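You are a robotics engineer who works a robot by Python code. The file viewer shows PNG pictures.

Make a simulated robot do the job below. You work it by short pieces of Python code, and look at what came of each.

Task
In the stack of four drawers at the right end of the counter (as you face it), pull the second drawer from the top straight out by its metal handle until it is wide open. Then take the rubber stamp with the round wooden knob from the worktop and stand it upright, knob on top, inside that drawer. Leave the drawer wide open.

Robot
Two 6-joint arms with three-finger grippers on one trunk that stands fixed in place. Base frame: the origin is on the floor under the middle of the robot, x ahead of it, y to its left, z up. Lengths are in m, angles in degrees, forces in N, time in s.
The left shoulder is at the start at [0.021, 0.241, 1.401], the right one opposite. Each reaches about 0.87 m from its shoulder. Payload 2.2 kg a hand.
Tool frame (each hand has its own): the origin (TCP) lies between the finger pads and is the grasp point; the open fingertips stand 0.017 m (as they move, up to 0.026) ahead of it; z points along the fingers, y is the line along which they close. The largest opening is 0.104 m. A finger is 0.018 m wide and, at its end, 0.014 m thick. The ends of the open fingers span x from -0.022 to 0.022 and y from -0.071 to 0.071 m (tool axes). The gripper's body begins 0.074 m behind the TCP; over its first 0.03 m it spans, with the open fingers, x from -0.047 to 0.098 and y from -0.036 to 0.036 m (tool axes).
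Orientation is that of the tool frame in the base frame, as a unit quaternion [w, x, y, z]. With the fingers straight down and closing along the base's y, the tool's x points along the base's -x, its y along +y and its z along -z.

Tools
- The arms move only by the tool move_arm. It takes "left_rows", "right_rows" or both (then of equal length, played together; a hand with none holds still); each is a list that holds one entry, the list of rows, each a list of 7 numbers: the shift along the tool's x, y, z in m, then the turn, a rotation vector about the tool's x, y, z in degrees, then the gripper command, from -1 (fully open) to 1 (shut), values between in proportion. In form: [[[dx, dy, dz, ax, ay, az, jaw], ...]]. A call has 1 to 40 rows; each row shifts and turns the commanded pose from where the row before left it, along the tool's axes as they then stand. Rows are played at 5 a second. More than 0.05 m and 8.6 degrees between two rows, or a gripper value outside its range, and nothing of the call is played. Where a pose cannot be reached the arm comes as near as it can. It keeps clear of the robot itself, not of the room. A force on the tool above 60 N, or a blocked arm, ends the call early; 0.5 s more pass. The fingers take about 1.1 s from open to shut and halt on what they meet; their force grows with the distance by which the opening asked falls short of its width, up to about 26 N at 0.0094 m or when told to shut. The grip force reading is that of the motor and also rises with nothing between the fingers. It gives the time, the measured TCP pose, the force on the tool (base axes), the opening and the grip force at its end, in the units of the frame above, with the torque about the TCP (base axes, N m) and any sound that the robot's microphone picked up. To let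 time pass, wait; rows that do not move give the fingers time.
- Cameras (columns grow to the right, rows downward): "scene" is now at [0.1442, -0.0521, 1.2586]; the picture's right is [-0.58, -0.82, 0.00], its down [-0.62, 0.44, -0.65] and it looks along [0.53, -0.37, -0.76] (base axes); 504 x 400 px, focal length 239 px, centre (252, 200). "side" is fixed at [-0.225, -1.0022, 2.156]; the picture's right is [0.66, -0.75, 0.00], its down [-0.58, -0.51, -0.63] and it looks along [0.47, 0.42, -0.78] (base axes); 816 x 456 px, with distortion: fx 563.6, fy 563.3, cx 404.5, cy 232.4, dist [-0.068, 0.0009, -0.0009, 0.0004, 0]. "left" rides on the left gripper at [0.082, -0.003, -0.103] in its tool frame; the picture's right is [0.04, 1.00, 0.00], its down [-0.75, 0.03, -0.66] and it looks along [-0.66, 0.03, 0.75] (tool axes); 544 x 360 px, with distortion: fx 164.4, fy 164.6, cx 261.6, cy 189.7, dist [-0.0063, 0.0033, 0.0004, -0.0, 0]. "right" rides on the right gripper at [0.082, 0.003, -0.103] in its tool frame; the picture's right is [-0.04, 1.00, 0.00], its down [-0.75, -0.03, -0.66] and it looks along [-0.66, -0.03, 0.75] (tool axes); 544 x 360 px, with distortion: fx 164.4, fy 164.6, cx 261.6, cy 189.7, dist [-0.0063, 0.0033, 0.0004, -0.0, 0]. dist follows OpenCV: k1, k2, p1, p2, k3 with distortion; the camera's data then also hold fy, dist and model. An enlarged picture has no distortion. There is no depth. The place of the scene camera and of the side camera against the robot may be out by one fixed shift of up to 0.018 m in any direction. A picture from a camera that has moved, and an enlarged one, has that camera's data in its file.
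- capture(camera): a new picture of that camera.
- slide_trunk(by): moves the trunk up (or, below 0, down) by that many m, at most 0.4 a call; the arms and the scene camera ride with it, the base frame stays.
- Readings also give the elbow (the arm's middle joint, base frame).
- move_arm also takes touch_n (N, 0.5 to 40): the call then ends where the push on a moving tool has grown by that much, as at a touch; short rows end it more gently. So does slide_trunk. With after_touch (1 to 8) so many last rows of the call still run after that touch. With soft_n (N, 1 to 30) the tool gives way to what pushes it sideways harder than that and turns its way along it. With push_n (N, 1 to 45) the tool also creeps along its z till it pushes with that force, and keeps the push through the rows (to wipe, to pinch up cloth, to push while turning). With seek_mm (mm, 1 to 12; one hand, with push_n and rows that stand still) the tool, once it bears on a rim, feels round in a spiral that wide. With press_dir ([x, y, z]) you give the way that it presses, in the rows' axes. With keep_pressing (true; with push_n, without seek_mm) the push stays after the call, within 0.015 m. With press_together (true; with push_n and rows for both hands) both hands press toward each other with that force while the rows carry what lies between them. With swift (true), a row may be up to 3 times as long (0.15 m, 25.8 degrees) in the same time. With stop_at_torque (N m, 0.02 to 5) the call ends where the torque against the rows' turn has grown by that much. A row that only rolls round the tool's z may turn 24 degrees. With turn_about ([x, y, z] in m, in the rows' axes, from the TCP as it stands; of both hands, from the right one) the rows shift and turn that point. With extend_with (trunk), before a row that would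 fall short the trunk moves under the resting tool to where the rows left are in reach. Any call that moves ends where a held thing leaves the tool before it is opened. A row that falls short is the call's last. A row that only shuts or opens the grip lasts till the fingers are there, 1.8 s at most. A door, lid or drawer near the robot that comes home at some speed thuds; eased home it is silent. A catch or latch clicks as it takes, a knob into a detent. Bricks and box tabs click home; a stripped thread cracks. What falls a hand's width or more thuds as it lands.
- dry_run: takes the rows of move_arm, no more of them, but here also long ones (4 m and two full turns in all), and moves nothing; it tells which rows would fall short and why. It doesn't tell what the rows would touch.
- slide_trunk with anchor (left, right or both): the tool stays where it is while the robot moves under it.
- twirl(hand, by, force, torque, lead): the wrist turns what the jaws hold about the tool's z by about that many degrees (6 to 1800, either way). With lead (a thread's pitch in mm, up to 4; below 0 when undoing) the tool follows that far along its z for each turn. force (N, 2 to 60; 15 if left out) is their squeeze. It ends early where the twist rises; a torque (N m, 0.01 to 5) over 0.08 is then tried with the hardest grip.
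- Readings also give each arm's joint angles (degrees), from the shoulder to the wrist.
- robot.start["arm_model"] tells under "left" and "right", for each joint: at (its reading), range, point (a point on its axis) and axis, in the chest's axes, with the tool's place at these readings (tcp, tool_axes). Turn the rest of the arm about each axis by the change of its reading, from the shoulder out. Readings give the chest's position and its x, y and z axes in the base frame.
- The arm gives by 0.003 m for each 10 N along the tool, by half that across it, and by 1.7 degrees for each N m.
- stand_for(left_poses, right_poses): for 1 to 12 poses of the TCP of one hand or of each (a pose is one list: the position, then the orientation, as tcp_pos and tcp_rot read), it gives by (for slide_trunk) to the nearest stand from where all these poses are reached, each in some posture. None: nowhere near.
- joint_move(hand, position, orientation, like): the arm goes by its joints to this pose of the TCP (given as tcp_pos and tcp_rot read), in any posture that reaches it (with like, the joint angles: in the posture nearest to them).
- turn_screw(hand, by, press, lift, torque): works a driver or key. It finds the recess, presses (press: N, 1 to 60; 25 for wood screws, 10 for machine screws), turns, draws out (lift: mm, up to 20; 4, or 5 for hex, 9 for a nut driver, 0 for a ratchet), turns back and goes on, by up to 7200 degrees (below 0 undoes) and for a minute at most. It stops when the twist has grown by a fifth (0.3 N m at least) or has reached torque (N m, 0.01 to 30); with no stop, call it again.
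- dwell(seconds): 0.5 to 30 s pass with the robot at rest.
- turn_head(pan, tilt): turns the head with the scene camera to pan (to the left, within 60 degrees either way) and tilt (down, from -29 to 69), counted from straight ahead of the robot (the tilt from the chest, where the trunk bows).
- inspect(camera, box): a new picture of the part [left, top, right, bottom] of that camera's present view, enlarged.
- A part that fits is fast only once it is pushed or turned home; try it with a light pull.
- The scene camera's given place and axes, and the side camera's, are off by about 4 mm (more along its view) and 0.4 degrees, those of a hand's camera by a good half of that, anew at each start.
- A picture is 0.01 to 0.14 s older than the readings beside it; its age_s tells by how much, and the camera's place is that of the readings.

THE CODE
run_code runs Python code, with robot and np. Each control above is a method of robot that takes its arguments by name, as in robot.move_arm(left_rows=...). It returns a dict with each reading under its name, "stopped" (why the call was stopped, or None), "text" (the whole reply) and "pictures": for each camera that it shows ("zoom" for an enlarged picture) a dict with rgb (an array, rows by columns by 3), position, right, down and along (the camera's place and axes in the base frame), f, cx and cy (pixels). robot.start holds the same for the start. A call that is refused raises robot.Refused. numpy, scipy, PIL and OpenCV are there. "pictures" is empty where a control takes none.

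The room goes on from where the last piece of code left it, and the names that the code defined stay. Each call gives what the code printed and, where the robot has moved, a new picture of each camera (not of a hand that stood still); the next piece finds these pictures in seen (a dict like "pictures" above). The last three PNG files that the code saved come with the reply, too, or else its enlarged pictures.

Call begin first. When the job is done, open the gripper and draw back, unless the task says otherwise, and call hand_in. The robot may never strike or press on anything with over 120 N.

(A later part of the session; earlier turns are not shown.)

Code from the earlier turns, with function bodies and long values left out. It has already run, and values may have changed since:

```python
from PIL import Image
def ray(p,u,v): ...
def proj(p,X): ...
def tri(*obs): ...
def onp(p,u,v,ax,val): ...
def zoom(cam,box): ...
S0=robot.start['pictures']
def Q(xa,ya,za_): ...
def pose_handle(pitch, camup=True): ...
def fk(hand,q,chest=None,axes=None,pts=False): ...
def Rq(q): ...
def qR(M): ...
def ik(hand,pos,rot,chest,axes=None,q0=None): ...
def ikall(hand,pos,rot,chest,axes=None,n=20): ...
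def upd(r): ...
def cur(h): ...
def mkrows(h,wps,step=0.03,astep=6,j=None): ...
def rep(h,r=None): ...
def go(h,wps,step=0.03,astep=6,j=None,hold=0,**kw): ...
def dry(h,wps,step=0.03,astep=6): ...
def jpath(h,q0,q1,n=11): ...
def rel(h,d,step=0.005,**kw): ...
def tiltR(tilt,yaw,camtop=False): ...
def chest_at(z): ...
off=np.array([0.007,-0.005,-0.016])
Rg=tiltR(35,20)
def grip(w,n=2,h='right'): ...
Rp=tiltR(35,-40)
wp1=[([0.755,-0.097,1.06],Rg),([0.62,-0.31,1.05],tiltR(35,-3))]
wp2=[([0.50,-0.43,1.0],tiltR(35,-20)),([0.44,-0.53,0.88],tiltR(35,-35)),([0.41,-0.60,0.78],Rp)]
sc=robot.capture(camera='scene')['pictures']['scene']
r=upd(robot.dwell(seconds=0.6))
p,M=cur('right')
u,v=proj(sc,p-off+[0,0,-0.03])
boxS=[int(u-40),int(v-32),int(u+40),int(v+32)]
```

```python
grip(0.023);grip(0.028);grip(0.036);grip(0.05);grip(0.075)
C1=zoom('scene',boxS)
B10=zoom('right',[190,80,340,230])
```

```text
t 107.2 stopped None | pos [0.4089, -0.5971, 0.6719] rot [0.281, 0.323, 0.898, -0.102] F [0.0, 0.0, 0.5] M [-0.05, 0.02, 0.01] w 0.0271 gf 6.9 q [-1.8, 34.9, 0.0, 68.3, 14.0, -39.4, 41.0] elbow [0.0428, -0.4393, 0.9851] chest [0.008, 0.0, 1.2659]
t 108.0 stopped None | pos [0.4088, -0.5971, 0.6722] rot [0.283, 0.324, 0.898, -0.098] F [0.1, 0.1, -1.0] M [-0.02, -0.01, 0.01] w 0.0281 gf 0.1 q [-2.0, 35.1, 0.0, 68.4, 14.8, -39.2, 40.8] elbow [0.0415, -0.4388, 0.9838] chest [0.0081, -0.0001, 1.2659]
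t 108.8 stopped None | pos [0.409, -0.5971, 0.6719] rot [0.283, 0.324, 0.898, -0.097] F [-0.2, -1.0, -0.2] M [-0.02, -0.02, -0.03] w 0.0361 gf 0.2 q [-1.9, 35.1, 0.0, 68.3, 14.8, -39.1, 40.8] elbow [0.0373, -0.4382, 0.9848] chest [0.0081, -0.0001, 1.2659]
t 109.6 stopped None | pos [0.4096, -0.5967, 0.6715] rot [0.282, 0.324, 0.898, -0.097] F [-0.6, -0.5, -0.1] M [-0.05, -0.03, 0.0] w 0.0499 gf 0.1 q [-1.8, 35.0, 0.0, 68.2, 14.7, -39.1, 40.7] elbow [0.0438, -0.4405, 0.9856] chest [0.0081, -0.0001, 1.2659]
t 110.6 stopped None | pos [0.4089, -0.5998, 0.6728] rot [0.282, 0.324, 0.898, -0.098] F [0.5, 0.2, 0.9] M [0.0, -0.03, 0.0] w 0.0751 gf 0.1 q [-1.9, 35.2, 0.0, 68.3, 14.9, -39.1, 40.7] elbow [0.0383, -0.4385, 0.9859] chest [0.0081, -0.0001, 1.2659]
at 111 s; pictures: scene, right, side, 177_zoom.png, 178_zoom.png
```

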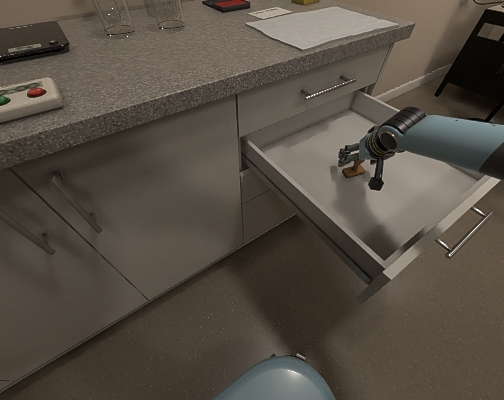

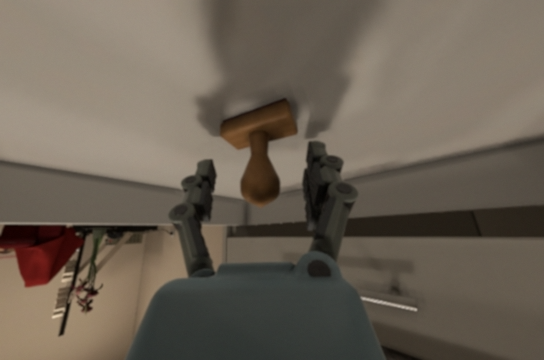

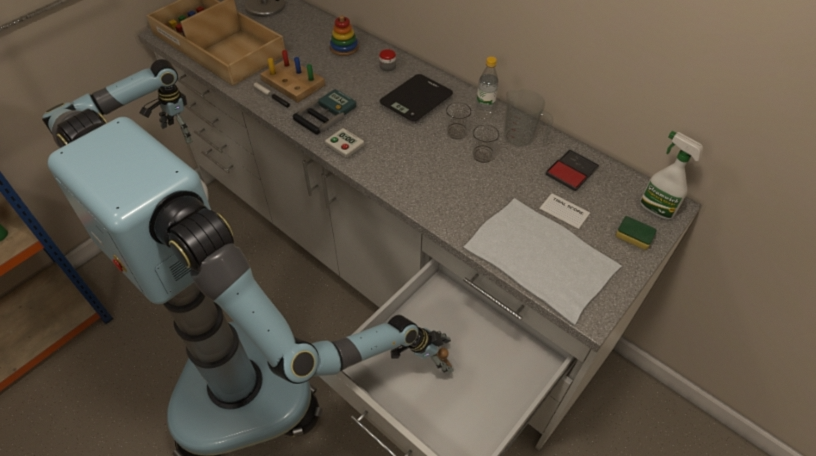

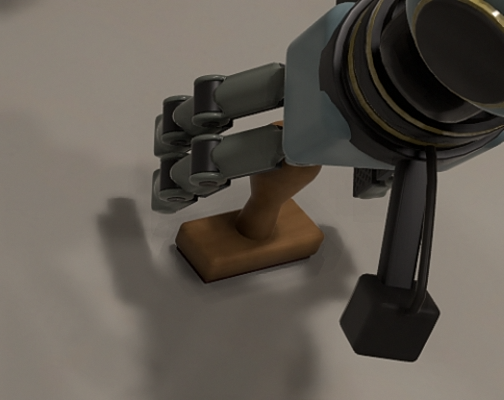

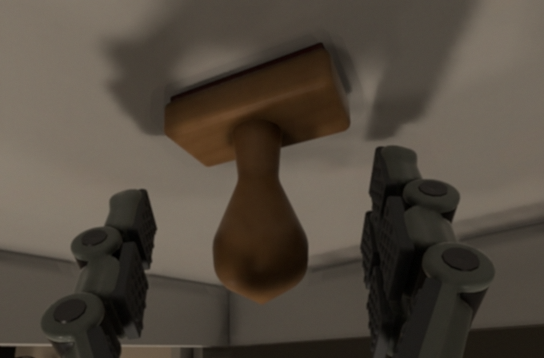

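```python
p,M=cur('right');Ps=p.copy()
go('right',[(p-M[:,2]*0.03+[0,0,0.04],None)],step=0.007)
wp=[([0.40,-0.58,0.88],None)]
dry('right',wp)
go('right',wp,step=0.02,j=-1.)
r=upd(robot.slide_trunk(by=0.13));rep('right');rep('left')
r=upd(robot.dwell(seconds=2))
sc2=robot.capture(camera='scene')['pictures']['scene']
u,v=proj(sc2,Ps-off+[0,0,-0.03]);F1=zoom('scene',[int(u-40),int(v-32),int(u+40),int(v+32)])
u,v=proj(S0['side'],Ps-off+[0,0,-0.03]);F2=zoom('side',[int(u-60),int(v-35),int(u+60),int(v+35)])
sd2=robot.capture(camera='side')['pictures']['side']
Image.fromarray(np.vstack([S0['side']['rgb'],sd2['rgb']])).save('before_after.png')
Image.fromarray(F1['rgb']).save('f1.png');Image.fromarray(F2['rgb']).save('f2.png')
```

```text
t 113.1 stopped None | pos [0.397, -0.5875, 0.737] rot [0.282, 0.324, 0.898, -0.098] F [-0.3, 0.4, -0.4] M [0.01, 0.0, -0.04] w 0.0751 gf 0.0 q [-10.7, 43.2, 0.0, 86.3, 17.2, -48.8, 50.2] elbow [0.0038, -0.4741, 1.0176] chest [0.0081, -0.0001, 1.2659]
every row is in reach
t 115.1 stopped None | pos [0.3996, -0.5804, 0.8808] rot [0.281, 0.325, 0.898, -0.099] F [0.0, 0.1, 0.0] M [0.02, 0.01, -0.02] w 0.1042 gf 0.0 q [-23.1, 74.3, 0.0, 108.2, 31.9, -56.3, 74.5] elbow [0.0162, -0.5707, 1.1694] chest [0.0082, 0.0, 1.2659]
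t 117.2 stopped None | pos [0.4003, -0.5792, 1.0099] rot [0.281, 0.324, 0.898, -0.099] F [1.2, 0.3, 0.4] M [-0.01, 0.04, 0.03] w 0.1042 gf 0.1 q [-20.9, 70.0, 0.0, 107.1, 31.5, -58.8, 69.8] elbow [0.0074, -0.5635, 1.2765] chest [0.0018, 0.0003, 1.3964]
t 117.2 stopped None | pos [0.3443, 0.5, 1.0556] rot [-0.062, 0.0, 0.998, 0.001] F [1.0, -1.1, 0.7] M [0.03, -0.02, 0.02] w 0.1039 gf 0.0 q [1.7, 61.8, 0.0, 104.6, 64.4, -105.1, 13.3] elbow [0.0596, 0.5407, 1.235] chest [0.0018, 0.0003, 1.3964]
at 119 s; pictures: scene, right, left, side, before_after.png, f1.png, f2.png
```

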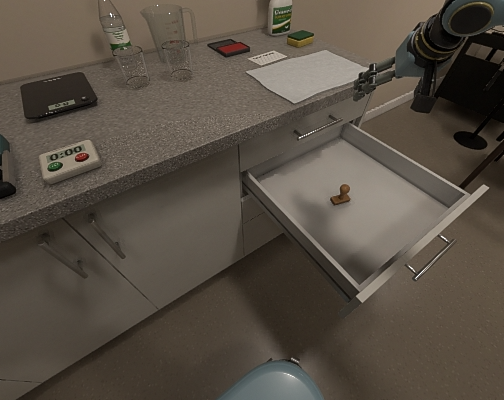

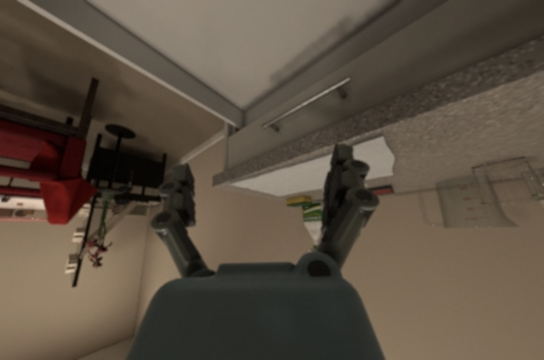

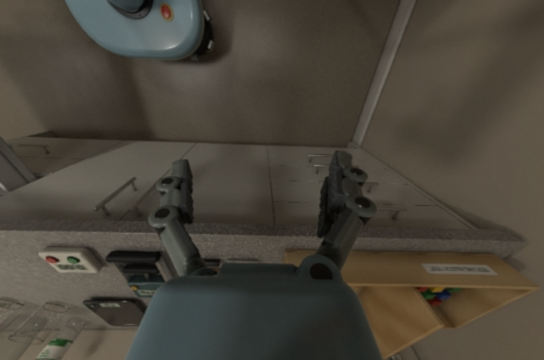

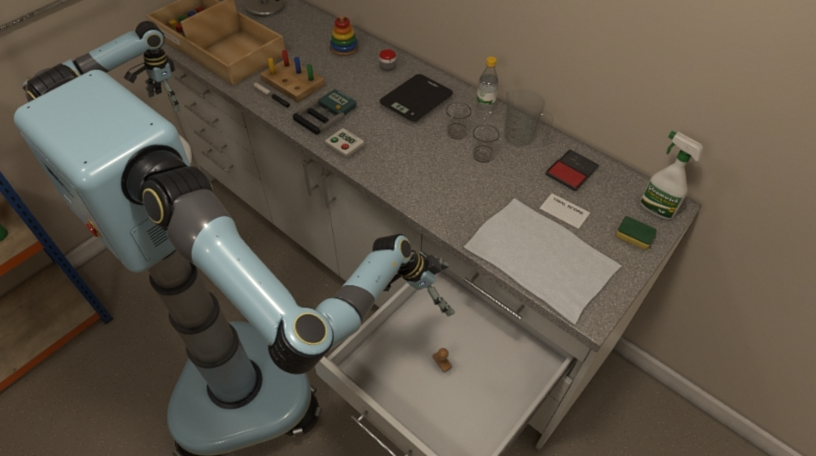

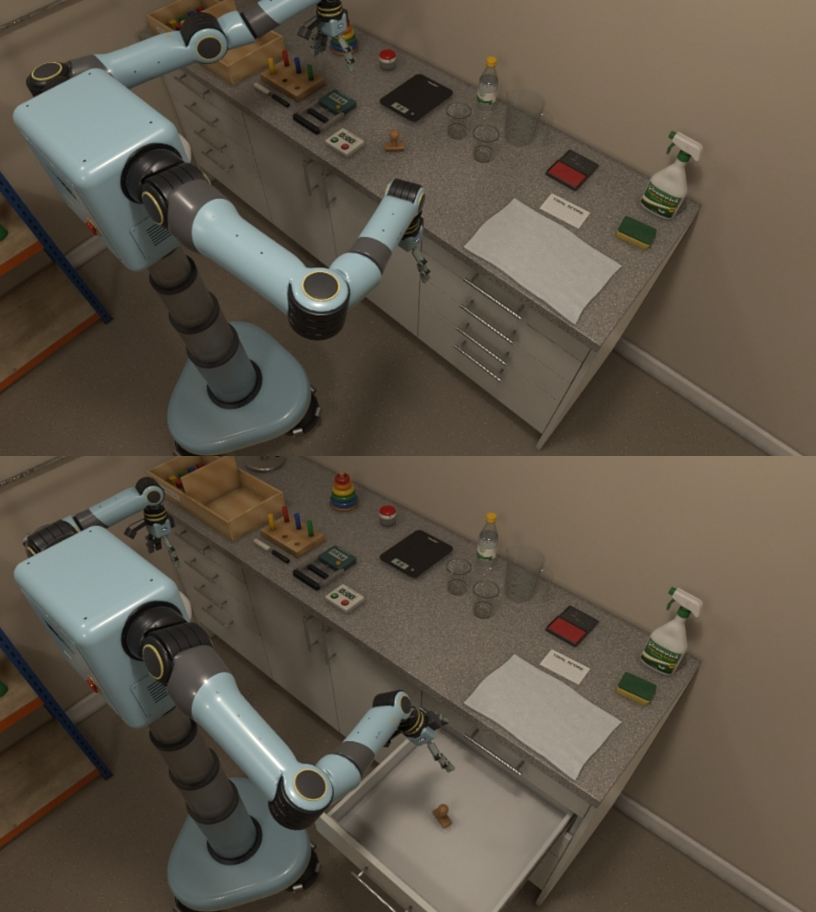

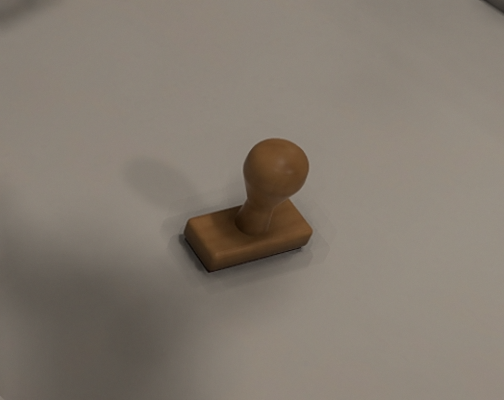

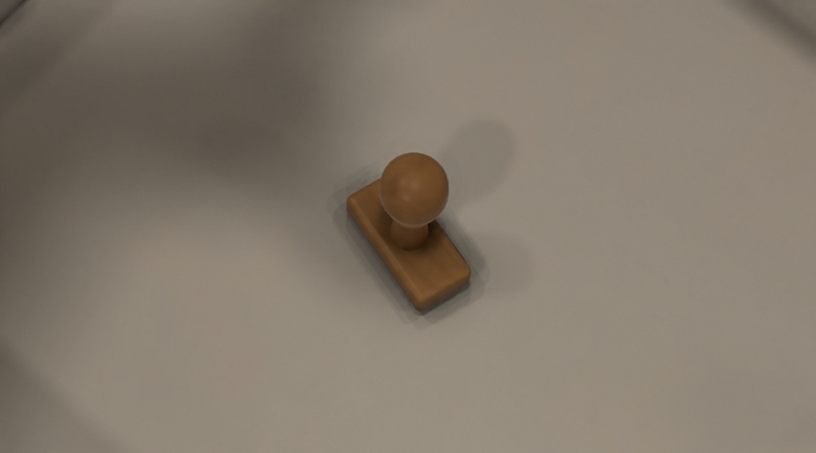

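Request:
hand_in()

```text
Handed in.
```

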